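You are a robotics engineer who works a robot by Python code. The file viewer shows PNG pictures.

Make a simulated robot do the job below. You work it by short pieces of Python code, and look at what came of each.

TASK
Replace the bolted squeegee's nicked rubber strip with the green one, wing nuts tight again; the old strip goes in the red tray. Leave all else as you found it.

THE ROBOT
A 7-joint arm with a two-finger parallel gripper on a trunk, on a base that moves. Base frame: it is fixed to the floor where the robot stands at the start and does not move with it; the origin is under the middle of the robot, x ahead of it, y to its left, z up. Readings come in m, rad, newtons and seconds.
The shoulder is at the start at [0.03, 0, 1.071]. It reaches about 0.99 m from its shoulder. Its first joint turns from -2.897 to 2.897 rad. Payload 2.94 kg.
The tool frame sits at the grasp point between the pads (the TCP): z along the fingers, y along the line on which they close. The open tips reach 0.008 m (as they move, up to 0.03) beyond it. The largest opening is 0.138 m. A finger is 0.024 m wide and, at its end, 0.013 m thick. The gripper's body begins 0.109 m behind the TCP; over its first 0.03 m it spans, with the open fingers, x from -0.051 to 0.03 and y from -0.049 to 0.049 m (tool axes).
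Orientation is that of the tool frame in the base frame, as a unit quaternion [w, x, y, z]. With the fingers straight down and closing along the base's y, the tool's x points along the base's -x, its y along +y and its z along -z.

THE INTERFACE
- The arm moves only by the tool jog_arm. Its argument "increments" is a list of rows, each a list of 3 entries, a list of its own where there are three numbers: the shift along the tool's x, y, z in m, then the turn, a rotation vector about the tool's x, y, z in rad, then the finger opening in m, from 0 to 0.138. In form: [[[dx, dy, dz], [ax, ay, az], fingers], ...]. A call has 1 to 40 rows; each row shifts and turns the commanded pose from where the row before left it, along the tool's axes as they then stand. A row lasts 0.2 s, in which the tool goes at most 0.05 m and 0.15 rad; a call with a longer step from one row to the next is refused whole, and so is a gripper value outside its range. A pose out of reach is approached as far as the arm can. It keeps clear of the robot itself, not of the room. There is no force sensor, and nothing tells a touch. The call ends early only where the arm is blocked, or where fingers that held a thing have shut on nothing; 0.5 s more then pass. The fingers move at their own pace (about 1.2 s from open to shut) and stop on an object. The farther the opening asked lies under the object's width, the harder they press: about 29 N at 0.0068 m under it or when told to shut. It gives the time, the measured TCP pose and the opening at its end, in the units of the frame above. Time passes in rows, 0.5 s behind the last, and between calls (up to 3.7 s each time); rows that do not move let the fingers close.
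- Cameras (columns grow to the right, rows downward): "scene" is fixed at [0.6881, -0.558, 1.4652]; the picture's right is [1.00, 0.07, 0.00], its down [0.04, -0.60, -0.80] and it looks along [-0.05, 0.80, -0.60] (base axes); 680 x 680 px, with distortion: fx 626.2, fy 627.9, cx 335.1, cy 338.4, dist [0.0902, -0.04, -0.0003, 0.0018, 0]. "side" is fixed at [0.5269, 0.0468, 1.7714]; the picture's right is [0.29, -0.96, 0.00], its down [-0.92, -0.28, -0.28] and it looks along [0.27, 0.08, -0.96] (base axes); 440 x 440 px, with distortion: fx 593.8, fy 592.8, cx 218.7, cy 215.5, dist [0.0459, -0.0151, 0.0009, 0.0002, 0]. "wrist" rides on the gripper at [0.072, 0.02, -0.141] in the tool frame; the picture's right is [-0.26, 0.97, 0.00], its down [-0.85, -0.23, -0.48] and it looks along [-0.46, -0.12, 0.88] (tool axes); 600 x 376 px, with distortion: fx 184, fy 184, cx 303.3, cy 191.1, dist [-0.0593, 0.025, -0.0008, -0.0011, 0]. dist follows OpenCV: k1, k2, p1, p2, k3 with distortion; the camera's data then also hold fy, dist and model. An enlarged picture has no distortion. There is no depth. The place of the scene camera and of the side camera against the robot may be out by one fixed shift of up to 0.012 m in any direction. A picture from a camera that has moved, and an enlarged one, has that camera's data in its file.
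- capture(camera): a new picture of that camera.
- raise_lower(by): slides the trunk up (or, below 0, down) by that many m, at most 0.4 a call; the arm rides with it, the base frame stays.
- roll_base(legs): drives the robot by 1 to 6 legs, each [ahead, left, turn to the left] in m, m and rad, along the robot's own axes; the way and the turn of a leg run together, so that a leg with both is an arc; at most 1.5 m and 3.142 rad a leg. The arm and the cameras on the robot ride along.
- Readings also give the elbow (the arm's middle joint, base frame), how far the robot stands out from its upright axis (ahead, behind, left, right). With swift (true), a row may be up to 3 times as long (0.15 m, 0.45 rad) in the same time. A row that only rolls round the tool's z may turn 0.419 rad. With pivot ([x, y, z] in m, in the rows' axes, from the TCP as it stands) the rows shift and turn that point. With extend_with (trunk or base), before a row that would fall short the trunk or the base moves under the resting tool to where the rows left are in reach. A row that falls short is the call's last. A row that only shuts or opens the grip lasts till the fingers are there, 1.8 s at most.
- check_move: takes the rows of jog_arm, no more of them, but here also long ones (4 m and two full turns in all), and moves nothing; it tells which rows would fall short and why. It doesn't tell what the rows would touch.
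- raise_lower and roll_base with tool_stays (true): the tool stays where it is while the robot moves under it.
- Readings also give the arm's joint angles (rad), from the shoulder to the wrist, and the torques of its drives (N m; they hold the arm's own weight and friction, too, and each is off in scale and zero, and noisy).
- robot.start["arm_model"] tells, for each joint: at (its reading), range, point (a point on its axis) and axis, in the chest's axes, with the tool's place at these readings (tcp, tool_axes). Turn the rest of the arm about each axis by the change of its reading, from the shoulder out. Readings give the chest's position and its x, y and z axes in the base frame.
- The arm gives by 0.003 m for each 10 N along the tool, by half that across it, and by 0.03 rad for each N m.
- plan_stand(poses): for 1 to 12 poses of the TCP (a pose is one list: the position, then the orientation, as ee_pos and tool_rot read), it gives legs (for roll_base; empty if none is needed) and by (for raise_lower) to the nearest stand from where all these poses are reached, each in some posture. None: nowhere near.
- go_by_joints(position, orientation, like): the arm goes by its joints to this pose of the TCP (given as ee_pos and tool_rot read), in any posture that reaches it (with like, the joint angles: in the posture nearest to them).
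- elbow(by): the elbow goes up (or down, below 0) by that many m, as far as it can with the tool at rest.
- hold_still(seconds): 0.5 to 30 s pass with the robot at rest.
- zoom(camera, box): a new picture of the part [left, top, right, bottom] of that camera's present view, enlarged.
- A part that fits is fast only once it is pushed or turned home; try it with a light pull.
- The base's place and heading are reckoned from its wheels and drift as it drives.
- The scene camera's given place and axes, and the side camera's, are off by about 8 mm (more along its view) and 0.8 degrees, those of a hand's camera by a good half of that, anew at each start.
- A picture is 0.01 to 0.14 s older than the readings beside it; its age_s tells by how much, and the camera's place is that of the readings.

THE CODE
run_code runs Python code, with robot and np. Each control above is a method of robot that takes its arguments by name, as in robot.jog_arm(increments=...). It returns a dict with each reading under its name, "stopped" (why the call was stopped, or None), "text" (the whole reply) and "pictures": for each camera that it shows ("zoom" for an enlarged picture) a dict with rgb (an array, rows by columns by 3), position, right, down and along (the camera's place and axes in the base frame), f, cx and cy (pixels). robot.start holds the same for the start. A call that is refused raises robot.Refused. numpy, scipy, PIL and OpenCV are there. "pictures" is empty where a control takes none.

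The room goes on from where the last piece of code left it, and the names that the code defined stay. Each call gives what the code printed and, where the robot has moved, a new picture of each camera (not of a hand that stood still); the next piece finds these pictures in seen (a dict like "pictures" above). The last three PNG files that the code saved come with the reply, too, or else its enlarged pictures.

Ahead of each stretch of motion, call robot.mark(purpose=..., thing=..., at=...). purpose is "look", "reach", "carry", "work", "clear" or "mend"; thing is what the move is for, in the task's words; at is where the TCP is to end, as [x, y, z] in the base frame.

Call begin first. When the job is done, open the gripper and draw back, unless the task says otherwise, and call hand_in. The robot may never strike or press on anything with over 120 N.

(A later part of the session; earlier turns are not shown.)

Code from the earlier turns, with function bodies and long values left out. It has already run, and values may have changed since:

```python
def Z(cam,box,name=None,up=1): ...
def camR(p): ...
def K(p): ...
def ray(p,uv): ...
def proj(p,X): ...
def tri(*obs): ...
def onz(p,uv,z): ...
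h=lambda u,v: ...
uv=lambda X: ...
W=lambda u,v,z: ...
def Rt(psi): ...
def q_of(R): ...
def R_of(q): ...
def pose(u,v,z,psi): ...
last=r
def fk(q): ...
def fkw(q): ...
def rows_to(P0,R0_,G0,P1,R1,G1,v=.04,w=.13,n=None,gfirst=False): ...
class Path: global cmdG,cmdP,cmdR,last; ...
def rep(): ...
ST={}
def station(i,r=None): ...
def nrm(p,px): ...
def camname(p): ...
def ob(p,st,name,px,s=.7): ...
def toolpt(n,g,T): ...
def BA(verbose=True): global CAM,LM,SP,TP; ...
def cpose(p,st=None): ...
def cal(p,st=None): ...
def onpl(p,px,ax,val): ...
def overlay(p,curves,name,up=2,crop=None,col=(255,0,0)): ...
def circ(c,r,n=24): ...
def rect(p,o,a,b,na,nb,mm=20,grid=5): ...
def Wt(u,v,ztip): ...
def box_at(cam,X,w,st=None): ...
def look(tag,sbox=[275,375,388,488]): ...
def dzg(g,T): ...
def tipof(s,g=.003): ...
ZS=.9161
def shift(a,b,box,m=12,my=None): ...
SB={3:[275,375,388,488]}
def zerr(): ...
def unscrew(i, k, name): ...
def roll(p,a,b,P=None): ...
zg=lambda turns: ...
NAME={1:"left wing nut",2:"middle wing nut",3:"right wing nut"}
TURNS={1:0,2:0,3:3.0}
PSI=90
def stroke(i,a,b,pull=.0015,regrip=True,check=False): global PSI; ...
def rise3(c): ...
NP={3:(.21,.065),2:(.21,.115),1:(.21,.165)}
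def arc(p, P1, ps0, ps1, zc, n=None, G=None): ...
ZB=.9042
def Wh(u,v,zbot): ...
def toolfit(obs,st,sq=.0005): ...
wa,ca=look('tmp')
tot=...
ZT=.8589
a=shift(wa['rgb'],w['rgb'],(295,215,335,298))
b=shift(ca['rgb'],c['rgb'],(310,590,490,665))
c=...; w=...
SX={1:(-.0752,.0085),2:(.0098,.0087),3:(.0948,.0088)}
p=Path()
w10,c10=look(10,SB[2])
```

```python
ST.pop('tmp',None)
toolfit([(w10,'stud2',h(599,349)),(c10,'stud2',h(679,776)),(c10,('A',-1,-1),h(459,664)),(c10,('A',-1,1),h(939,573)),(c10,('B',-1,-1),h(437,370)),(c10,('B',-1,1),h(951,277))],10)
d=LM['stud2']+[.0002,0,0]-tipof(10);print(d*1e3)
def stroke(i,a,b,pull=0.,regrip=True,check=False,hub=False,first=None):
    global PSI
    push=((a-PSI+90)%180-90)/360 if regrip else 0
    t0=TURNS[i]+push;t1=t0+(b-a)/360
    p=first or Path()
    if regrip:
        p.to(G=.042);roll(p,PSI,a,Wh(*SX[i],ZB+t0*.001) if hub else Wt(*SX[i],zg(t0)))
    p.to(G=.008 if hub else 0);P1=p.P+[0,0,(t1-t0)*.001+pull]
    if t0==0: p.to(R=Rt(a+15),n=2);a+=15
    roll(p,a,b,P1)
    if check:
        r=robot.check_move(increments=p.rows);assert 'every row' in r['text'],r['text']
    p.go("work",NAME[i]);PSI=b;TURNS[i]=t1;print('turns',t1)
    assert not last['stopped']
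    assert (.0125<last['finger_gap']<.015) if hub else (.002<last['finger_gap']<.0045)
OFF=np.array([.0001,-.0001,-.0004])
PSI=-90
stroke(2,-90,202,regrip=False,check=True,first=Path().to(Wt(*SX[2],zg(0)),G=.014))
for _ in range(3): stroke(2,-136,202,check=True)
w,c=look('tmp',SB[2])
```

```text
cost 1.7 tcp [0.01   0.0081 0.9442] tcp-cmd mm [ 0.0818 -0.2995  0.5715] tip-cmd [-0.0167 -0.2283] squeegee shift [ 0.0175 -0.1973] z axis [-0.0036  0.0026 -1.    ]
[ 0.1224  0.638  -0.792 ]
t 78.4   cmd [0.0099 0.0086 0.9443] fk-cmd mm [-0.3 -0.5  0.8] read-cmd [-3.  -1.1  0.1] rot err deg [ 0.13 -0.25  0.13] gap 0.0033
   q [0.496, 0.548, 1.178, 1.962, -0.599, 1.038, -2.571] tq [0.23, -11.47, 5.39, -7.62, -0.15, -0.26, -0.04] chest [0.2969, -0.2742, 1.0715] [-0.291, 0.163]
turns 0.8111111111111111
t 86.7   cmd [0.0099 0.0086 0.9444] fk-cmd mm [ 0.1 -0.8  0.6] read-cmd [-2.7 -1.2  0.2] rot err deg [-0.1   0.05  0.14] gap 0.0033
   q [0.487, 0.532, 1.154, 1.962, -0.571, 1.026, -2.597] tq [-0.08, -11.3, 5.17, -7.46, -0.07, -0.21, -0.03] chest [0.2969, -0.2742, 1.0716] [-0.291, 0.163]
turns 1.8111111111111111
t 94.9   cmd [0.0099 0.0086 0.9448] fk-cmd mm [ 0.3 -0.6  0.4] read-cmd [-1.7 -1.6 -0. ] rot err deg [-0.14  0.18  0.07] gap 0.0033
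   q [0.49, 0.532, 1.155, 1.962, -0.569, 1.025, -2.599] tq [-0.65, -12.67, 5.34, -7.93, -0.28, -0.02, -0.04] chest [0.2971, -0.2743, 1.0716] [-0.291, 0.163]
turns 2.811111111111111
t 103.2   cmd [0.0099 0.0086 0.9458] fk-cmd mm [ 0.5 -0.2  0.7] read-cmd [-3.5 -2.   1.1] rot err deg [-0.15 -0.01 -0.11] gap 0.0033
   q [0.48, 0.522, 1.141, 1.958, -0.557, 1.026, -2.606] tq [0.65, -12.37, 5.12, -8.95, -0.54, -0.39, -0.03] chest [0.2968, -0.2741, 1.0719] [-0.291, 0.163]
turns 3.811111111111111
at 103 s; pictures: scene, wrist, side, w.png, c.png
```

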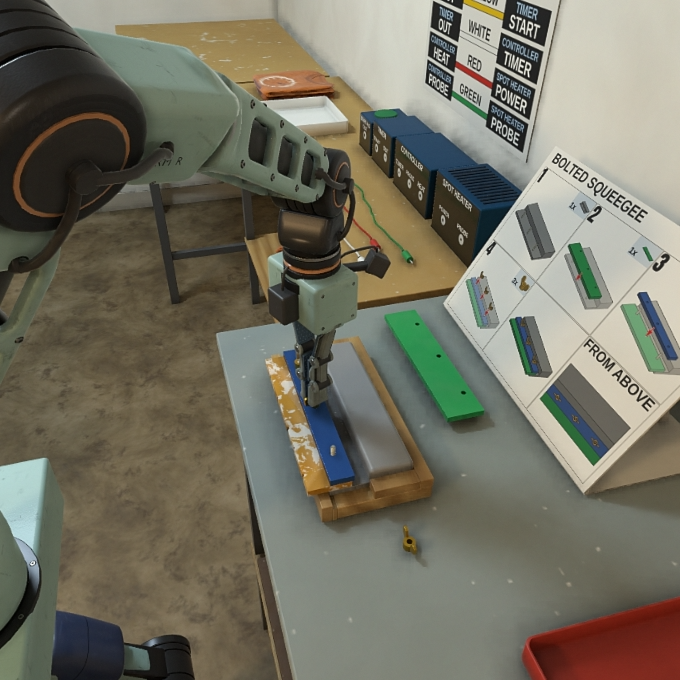

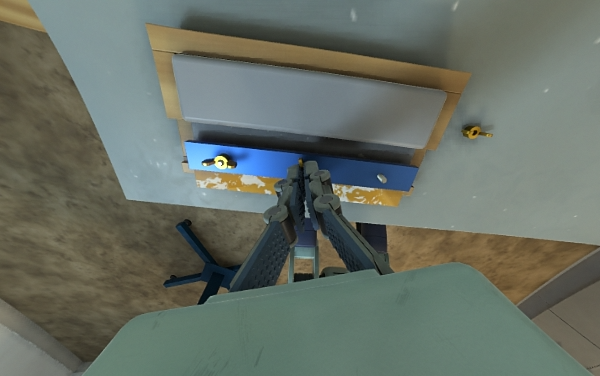

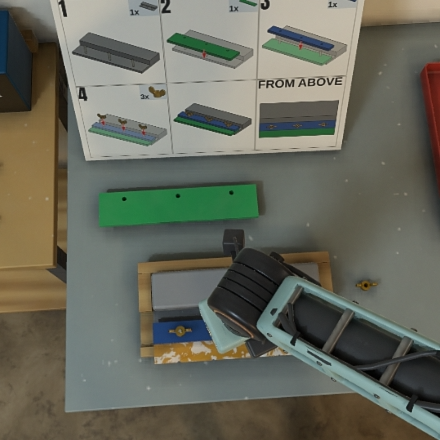

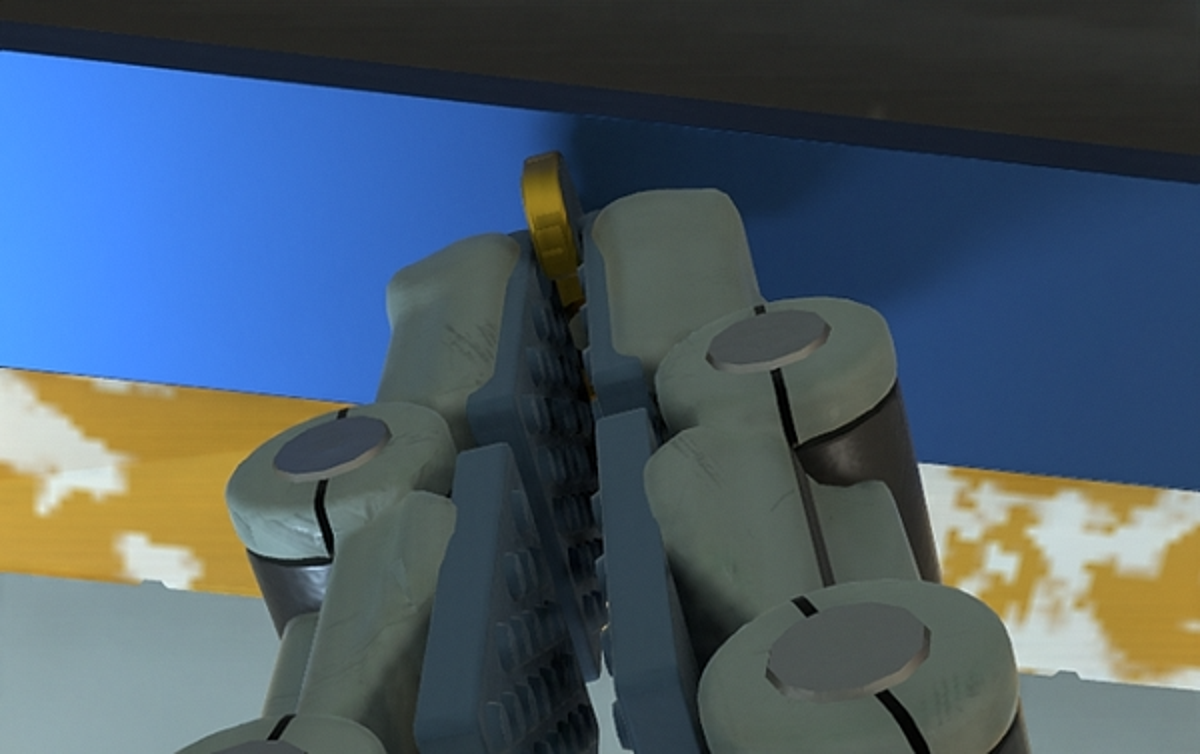

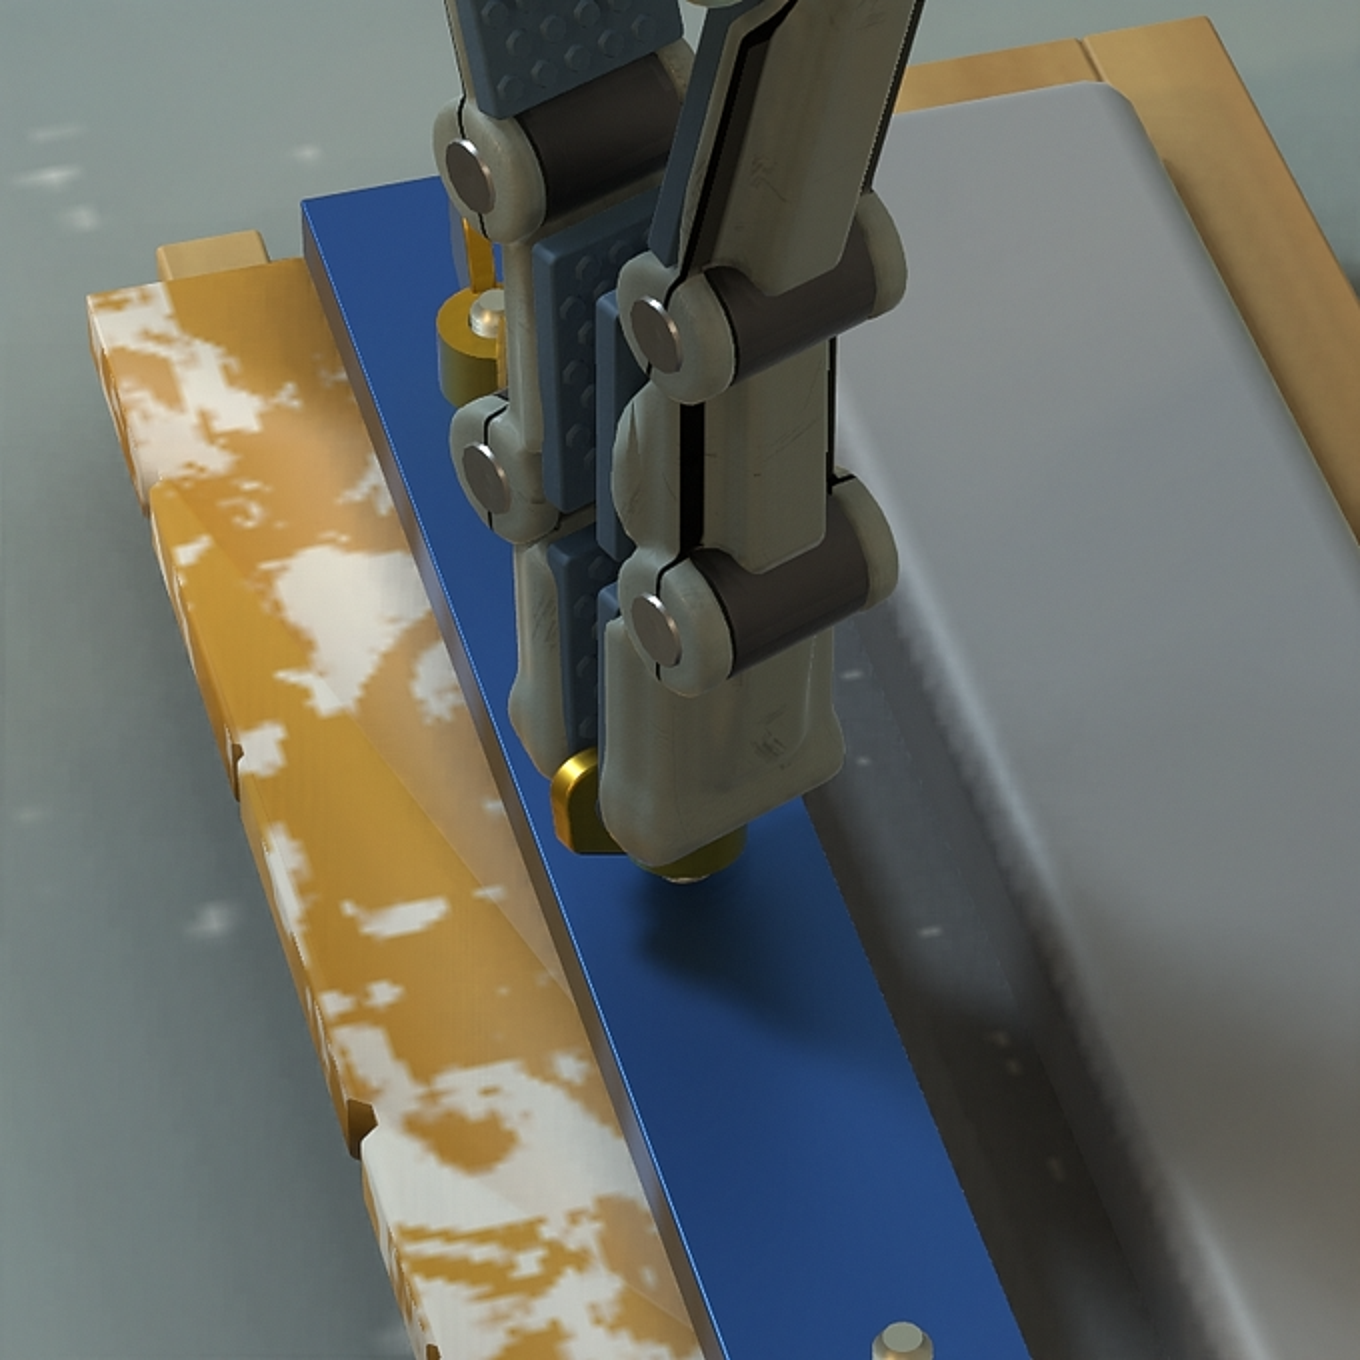

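```python
OFF=np.array([.0001,0,-.0005])
stroke(2,22,180,hub=True,pull=.0005)
wa,ca=look('tmp',SB[2])
Path().by(dz=.003,n=2).go("carry",NAME[2])
w,c=look('tmp',SB[2])
print('nut in hand',shift(wa['rgb'],w['rgb'],(255,95,300,165)),'strip',shift(ca['rgb'],c['rgb'],(150,520,280,620)),'finger',shift(ca['rgb'],c['rgb'],(300,330,440,470),8,50))
```

```text
t 108.7   cmd [0.0099 0.0087 0.939 ] fk-cmd mm [0.2 0.5 1.6] read-cmd [-2.   0.7  1.4] rot err deg [0.13 0.13 0.21] gap 0.0139
   q [0.417, 0.478, 1.042, 1.967, -0.499, 0.977, -2.279] tq [-0.05, -12.22, 4.54, -6.62, -0.04, -0.09, 0.0] chest [0.2969, -0.2742, 1.0713] [-0.291, 0.163]
turns 4.25
t 109.3   cmd [0.0099 0.0087 0.942 ] fk-cmd mm [ 0.3 -0.3  1.3] read-cmd [-2.5 -1.3  1.6] rot err deg [0.15 0.13 0.18] gap 0.0139
   q [0.422, 0.471, 1.047, 1.967, -0.492, 0.981, -2.283] tq [-0.08, -12.15, 4.46, -6.53, 0.11, 0.24, 0.01] chest [0.297, -0.2742, 1.0713] [-0.291, 0.163]
nut in hand (array([0., 0.]), 1.0) strip (array([-0.25,  0.25]), 1.0) finger (array([-0.5 , -6.75]), 0.99)
at 109 s; pictures: scene, wrist, side, w.png, c.png
```

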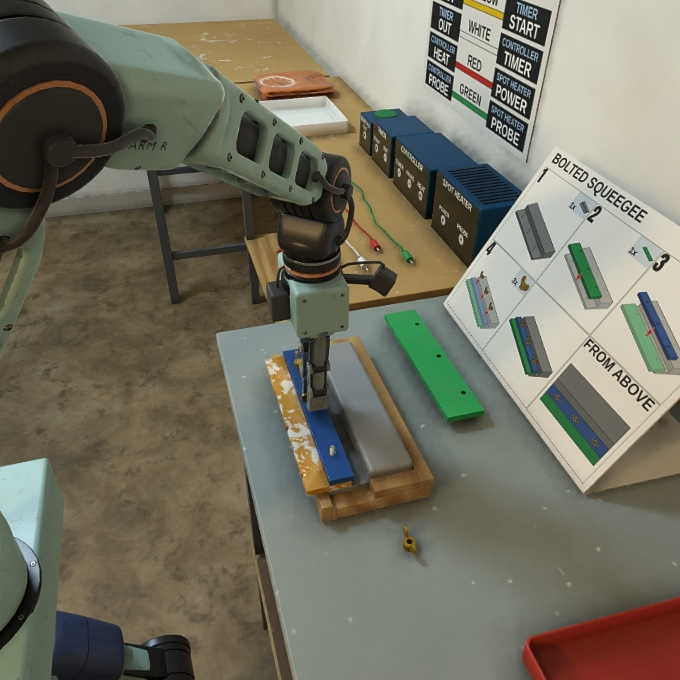

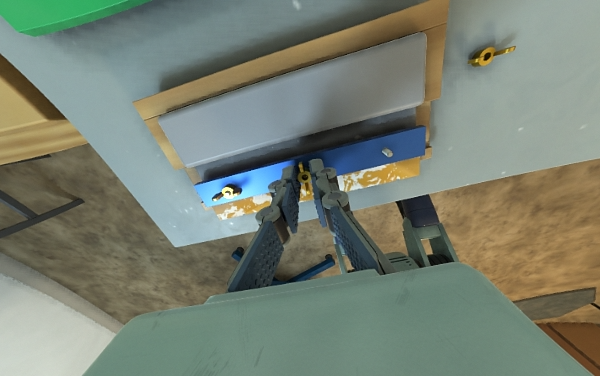

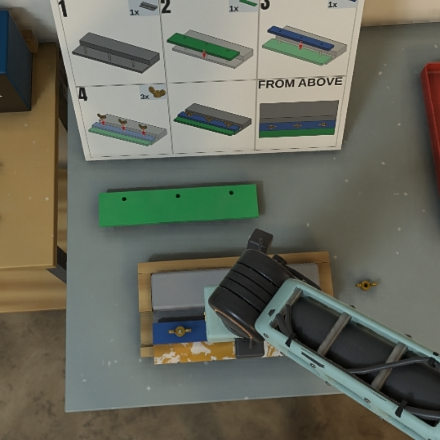

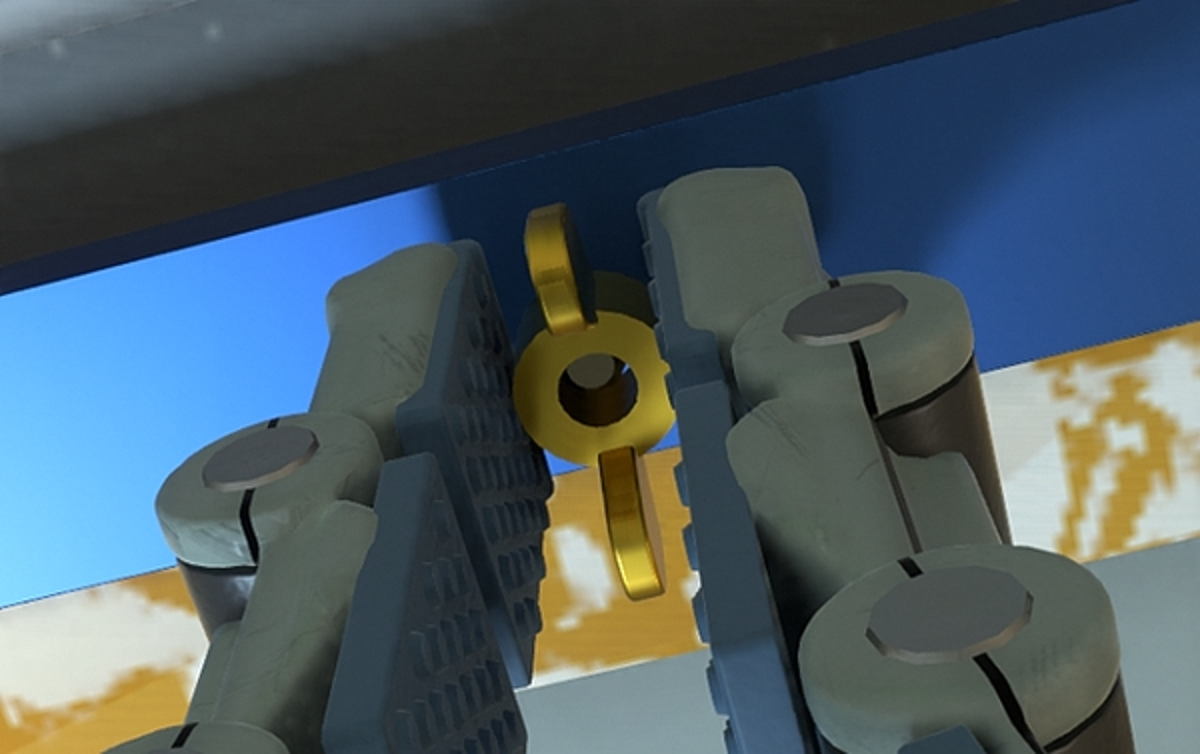

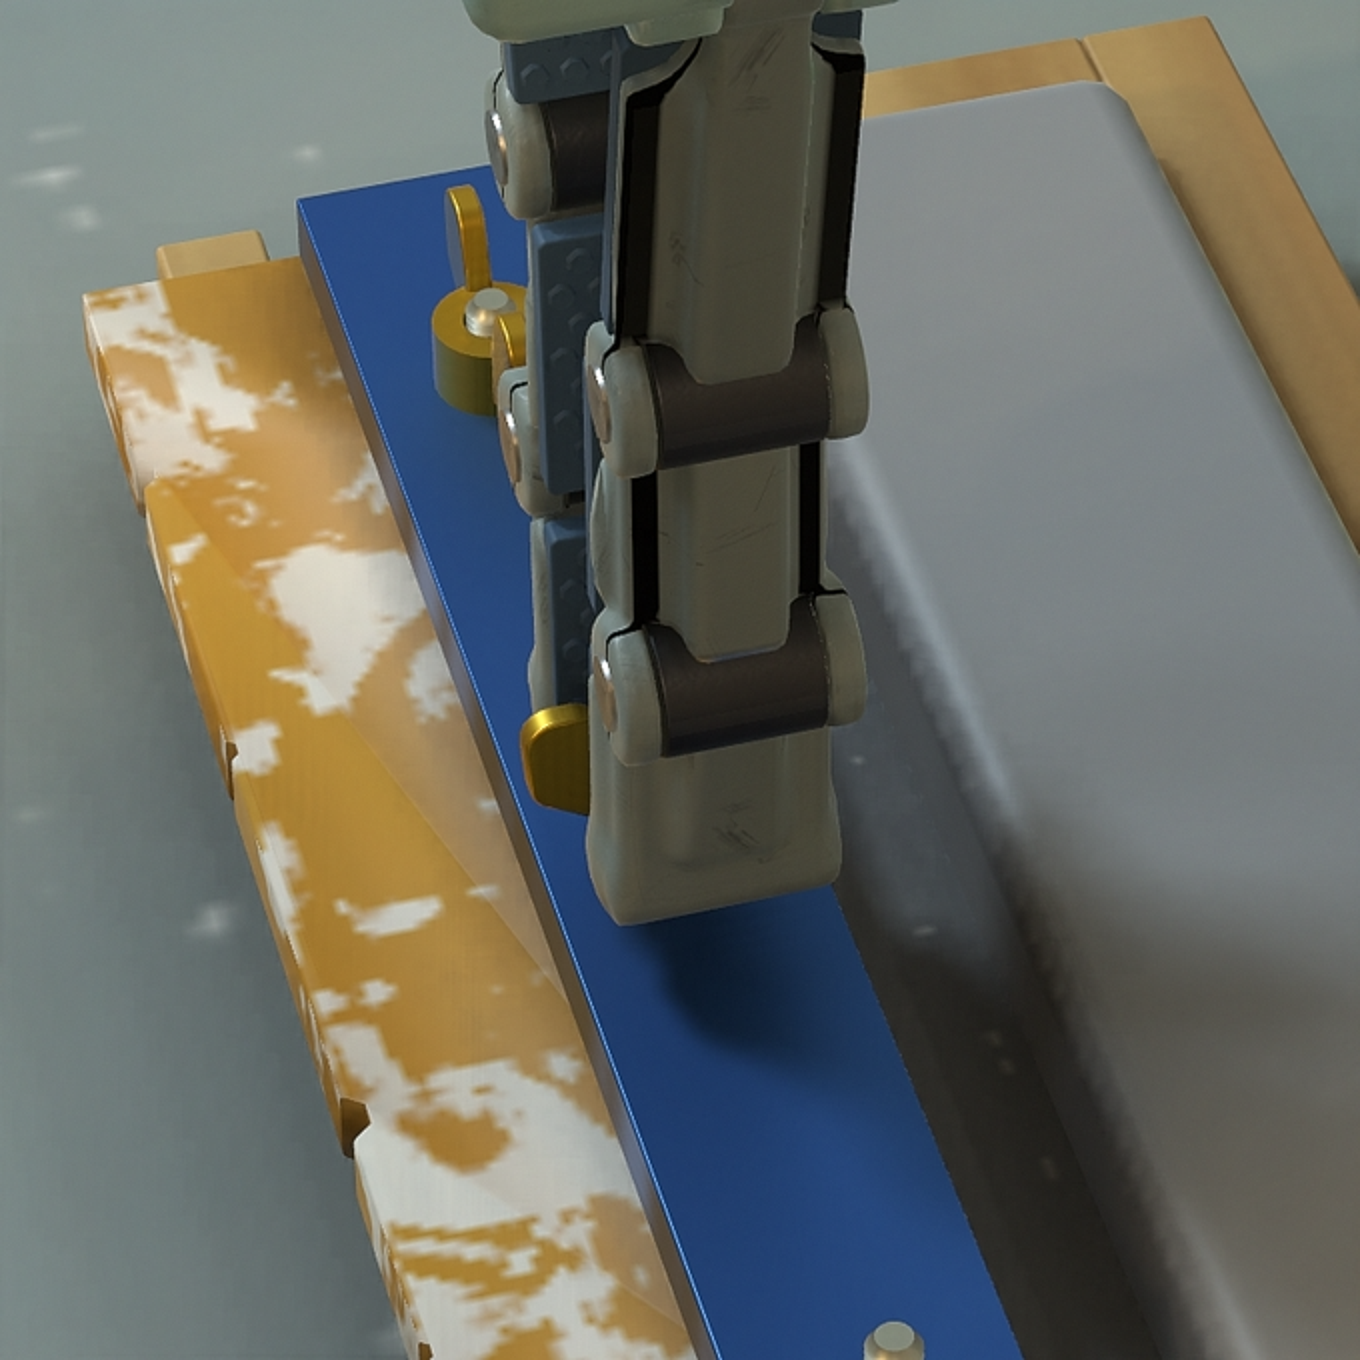

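```python
ZT=.8585
def park(i,ps):
    p=Path().by(dz=.008,n=7).by(dz=.006,n=3)
    arc(p,Wh(*NP[i],ZT+.035),ps,90,.968)
    p.to(Wh(*NP[i],ZT+.005),n=2).to(Wh(*NP[i],ZT),n=2).go("carry",NAME[i])
    return look('tmp',box_at('scene',[*NP[i],.89],113))
w,c=park(2,180)
```

```text
t 114.5   cmd [0.2101 0.115  0.8885] fk-cmd mm [ 0.2 -1.   0.9] read-cmd [-2.  -0.5 -0.2] rot err deg [-0.15 -0.19  0.15] gap 0.0139
   q [0.459, 0.585, 0.548, 1.765, -0.38, 0.901, -1.318] tq [-0.51, -16.89, 3.65, -7.09, 0.02, -0.06, -0.03] chest [0.297, -0.2743, 1.0713] [-0.291, 0.163]
at 114 s; pictures: scene, wrist, side, w.png, c.png
```

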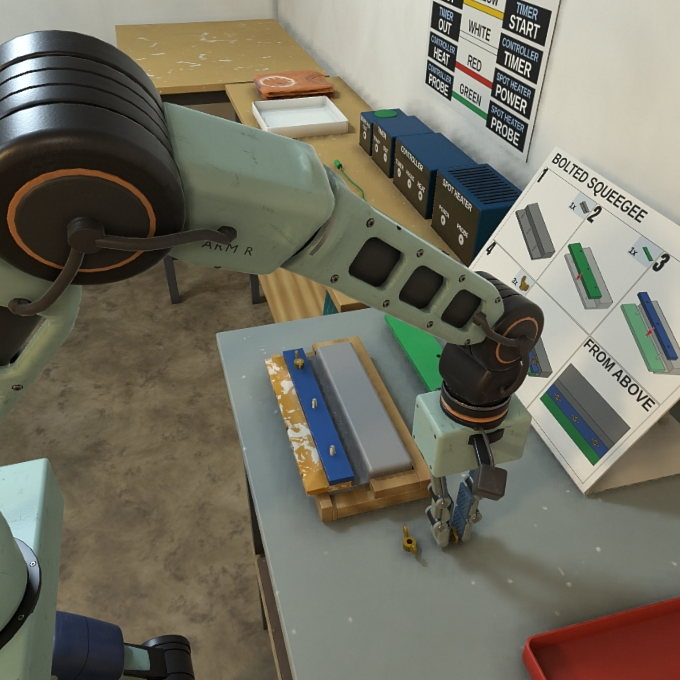

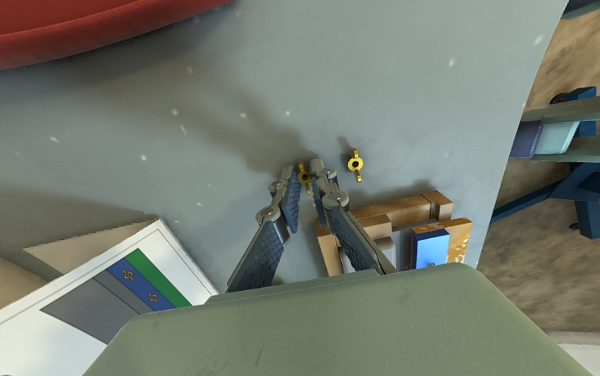

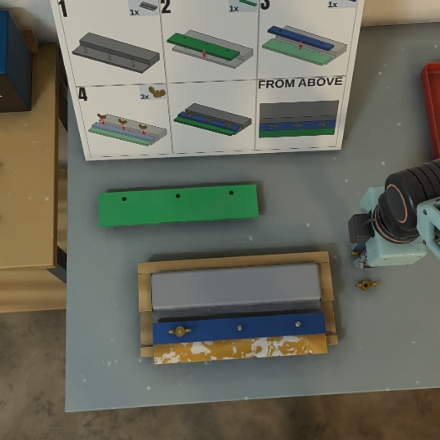

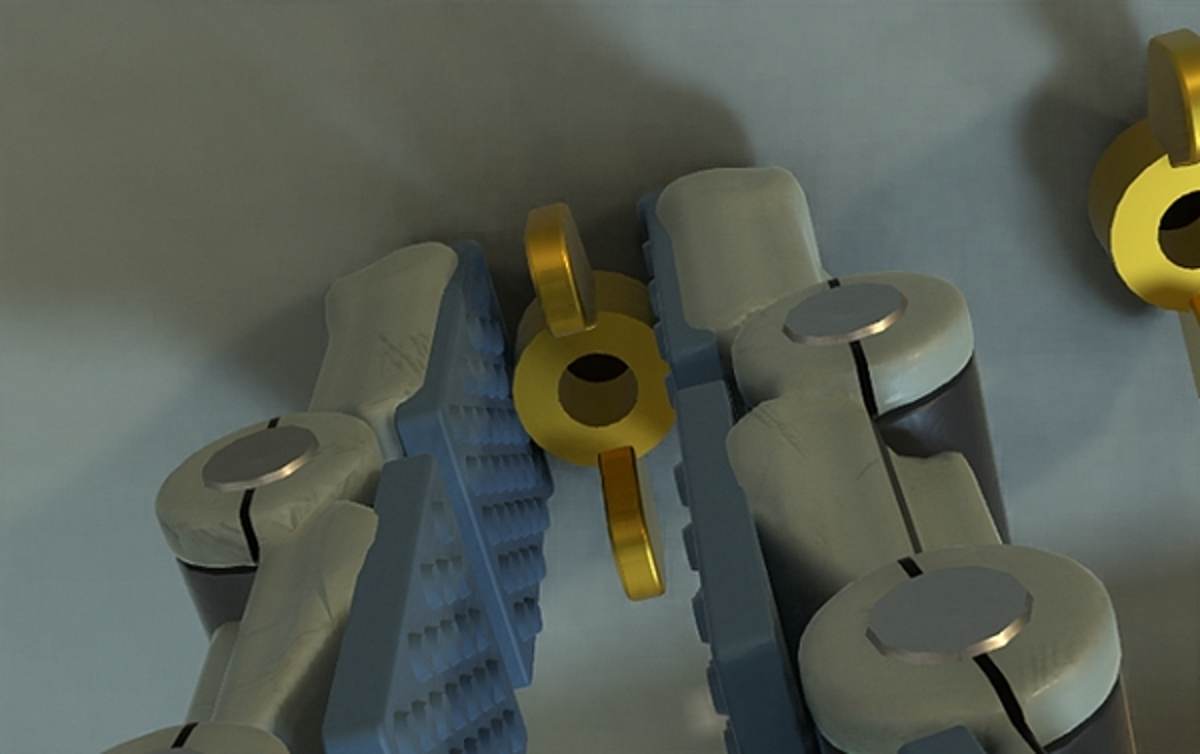

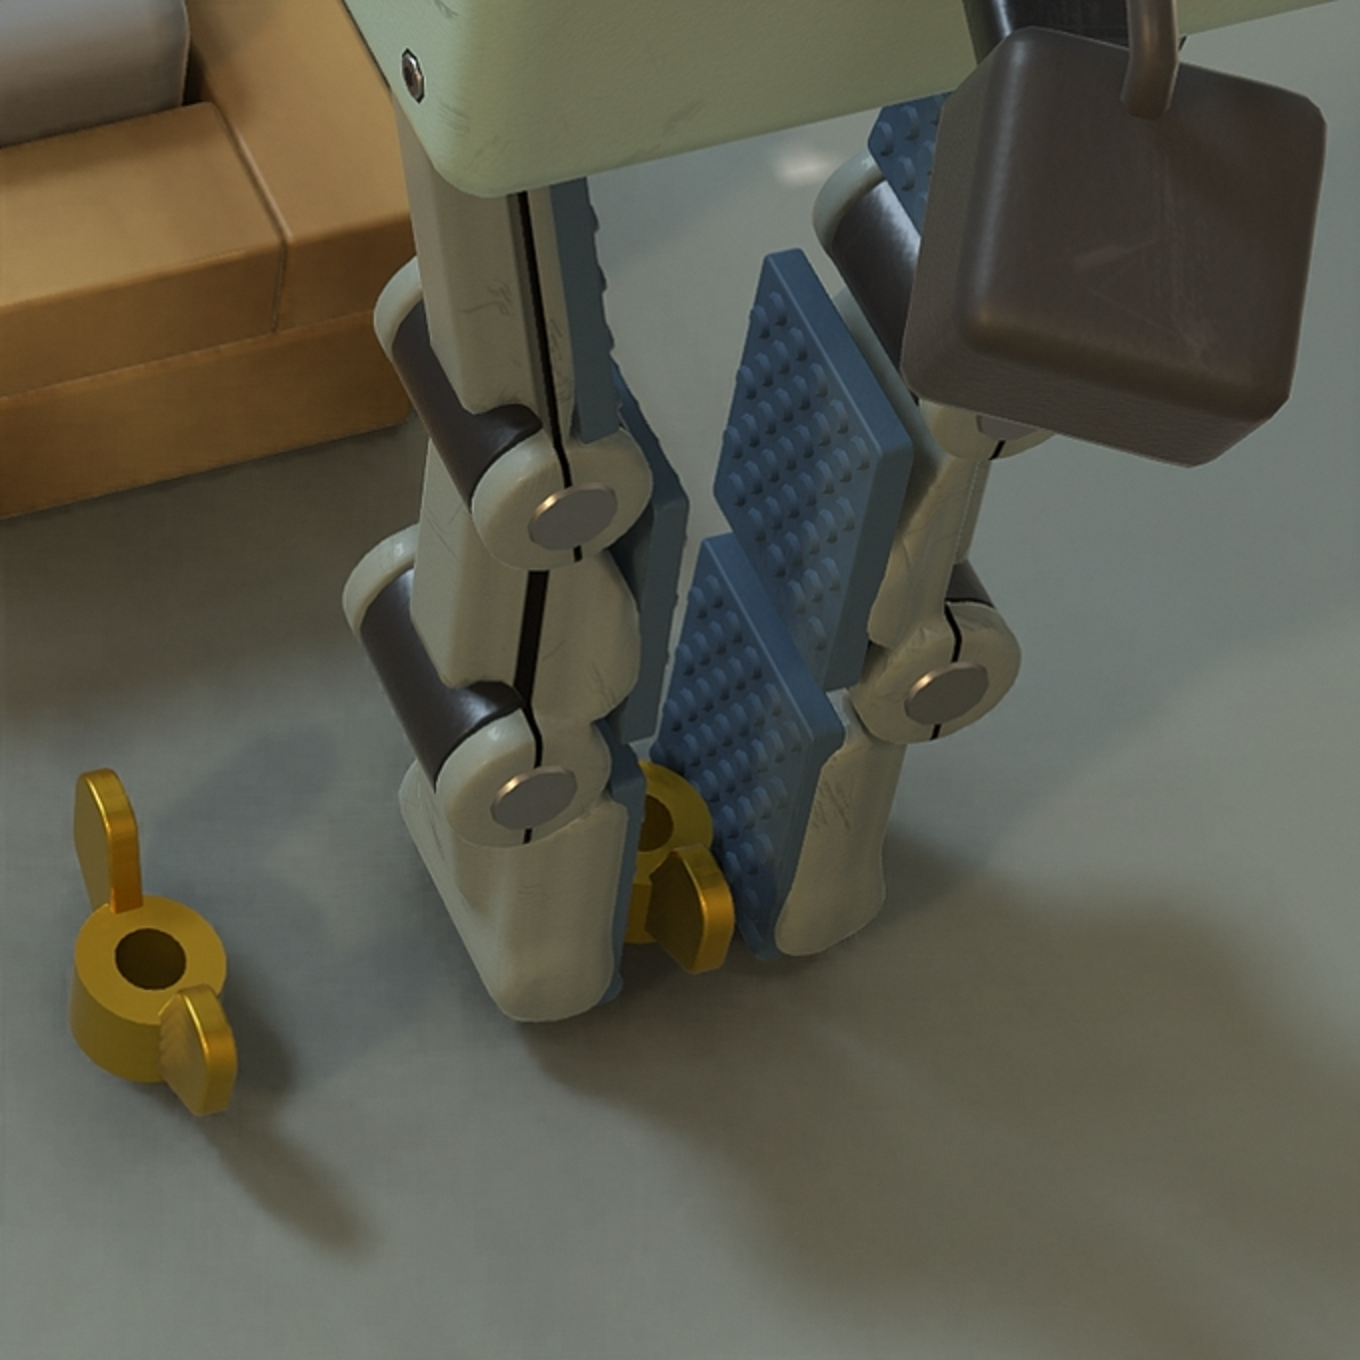

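```python
Path().to(G=.024).by(dz=.008,n=1).by(dz=.03,n=1).go("clear",NAME[2])
OFF=np.array([.0001,0,-.0007])
p=Path();arc(p,Wt(*SX[1],ZS+.022),90,-90,.995)
p.to(Wt(*SX[1],ZS+.007),n=1).to(Wt(*SX[1],zg(0)),n=2).go("reach",NAME[1])
w11,c11=look(11,SB[1])
```

```text
t 115.8   cmd [0.2101 0.115  0.9265] fk-cmd mm [1.2 0.1 2.5] read-cmd [-1.4 -0.6  2.3] rot err deg [0.23 0.23 0.21] gap 0.0245
   q [0.489, 0.525, 0.579, 1.733, -0.332, 0.979, -1.36] tq [-0.14, -15.9, 3.29, -7.6, 0.02, -0.07, -0.05] chest [0.2971, -0.2742, 1.0713] [-0.291, 0.163]
t 121.0   cmd [-0.0751  0.0085  0.9432] fk-cmd mm [ 0.9 -0.9  1.4] read-cmd [-1.9 -1.3  0.8] rot err deg [-0.23 -0.2  -0.02] gap 0.0245
   q [-0.429, 0.386, 0.204, 1.812, -0.094, 0.958, 2.244] tq [-0.12, -16.07, 1.23, -7.45, -0.05, -0.25, -0.05] chest [0.297, -0.2742, 1.0711] [-0.291, 0.163]
at 121 s; pictures: scene, wrist, side, w.png, c.png
```

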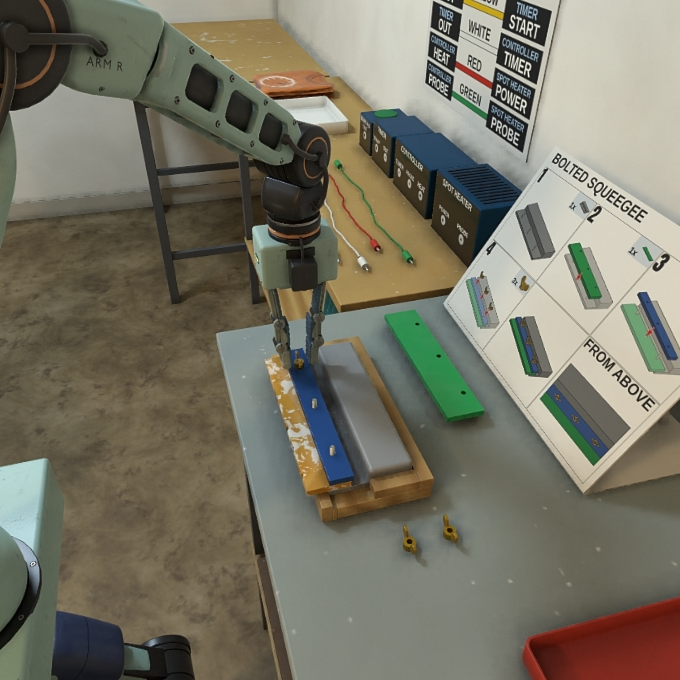

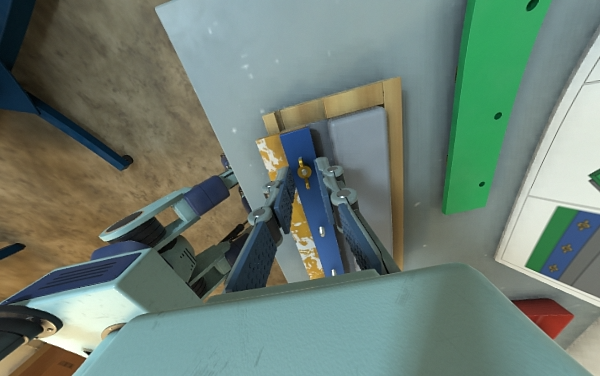

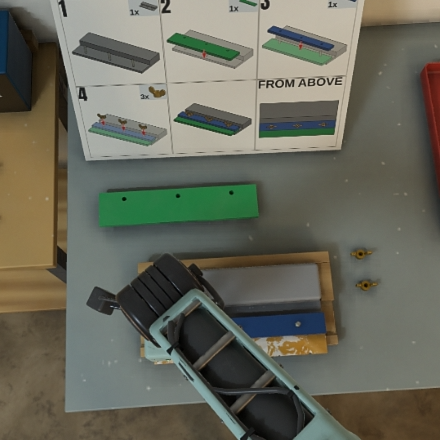

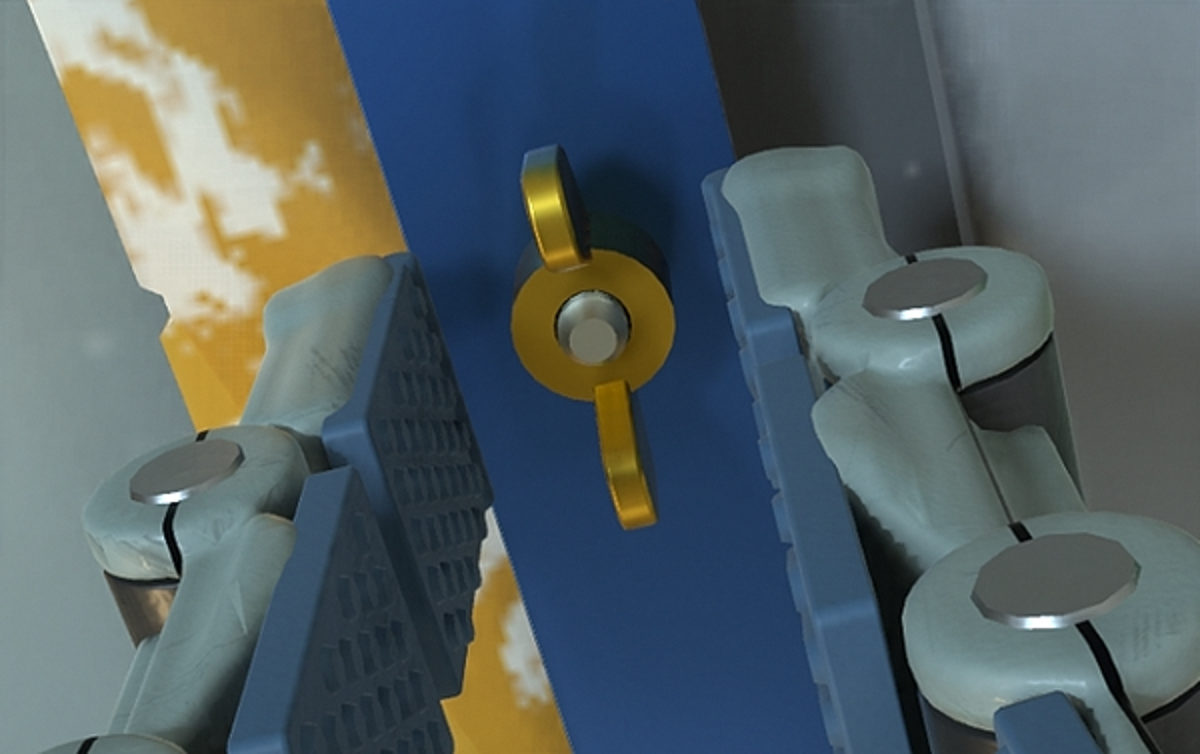

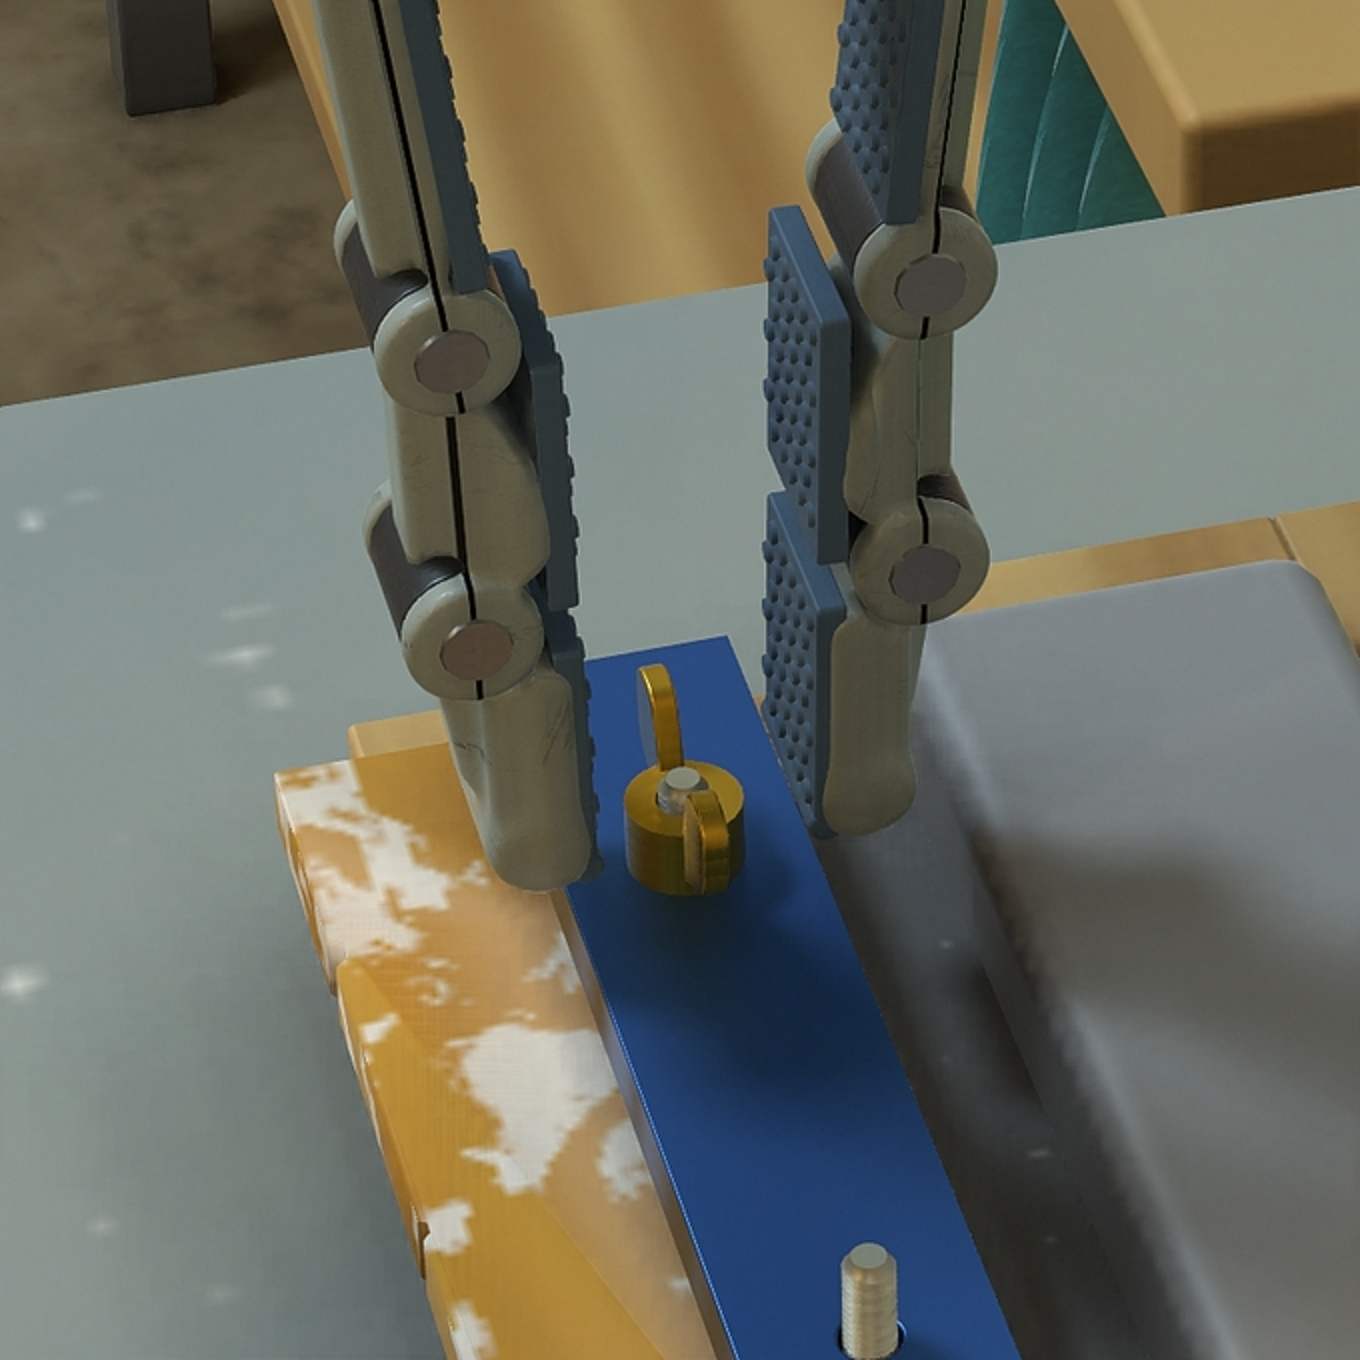

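```python
ST.pop('tmp',None)
toolfit([(w11,'stud1',h(593,340)),(c11,'stud1',h(683,778)),(c11,('A',-1,-1),h(476,650)),(c11,('A',-1,1),h(925,575)),(c11,('B',-1,-1),h(452,362)),(c11,('B',-1,1),h(930,286))],11)
print((LM['stud1']-tipof(11))*1e3)
w11g=Z("wrist",[400,90,600,215],"a",2)
c11g=Z("scene",[375,305,500,430],"b",2)
s11g=Z("side",[90,120,270,300],"s",3)
```

```text
cost 1.5 tcp [-0.0742  0.0082  0.9447] tcp-cmd mm [ 0.8805 -0.3444  1.4965] tip-cmd [ 0.9618 -0.4215] squeegee shift [-0.0823 -0.3654] z axis [ 0.003  -0.0028 -1.    ]
[-0.683   0.4678 -1.3012]
at 121 s; pictures: a.png, b.png, s.png
```

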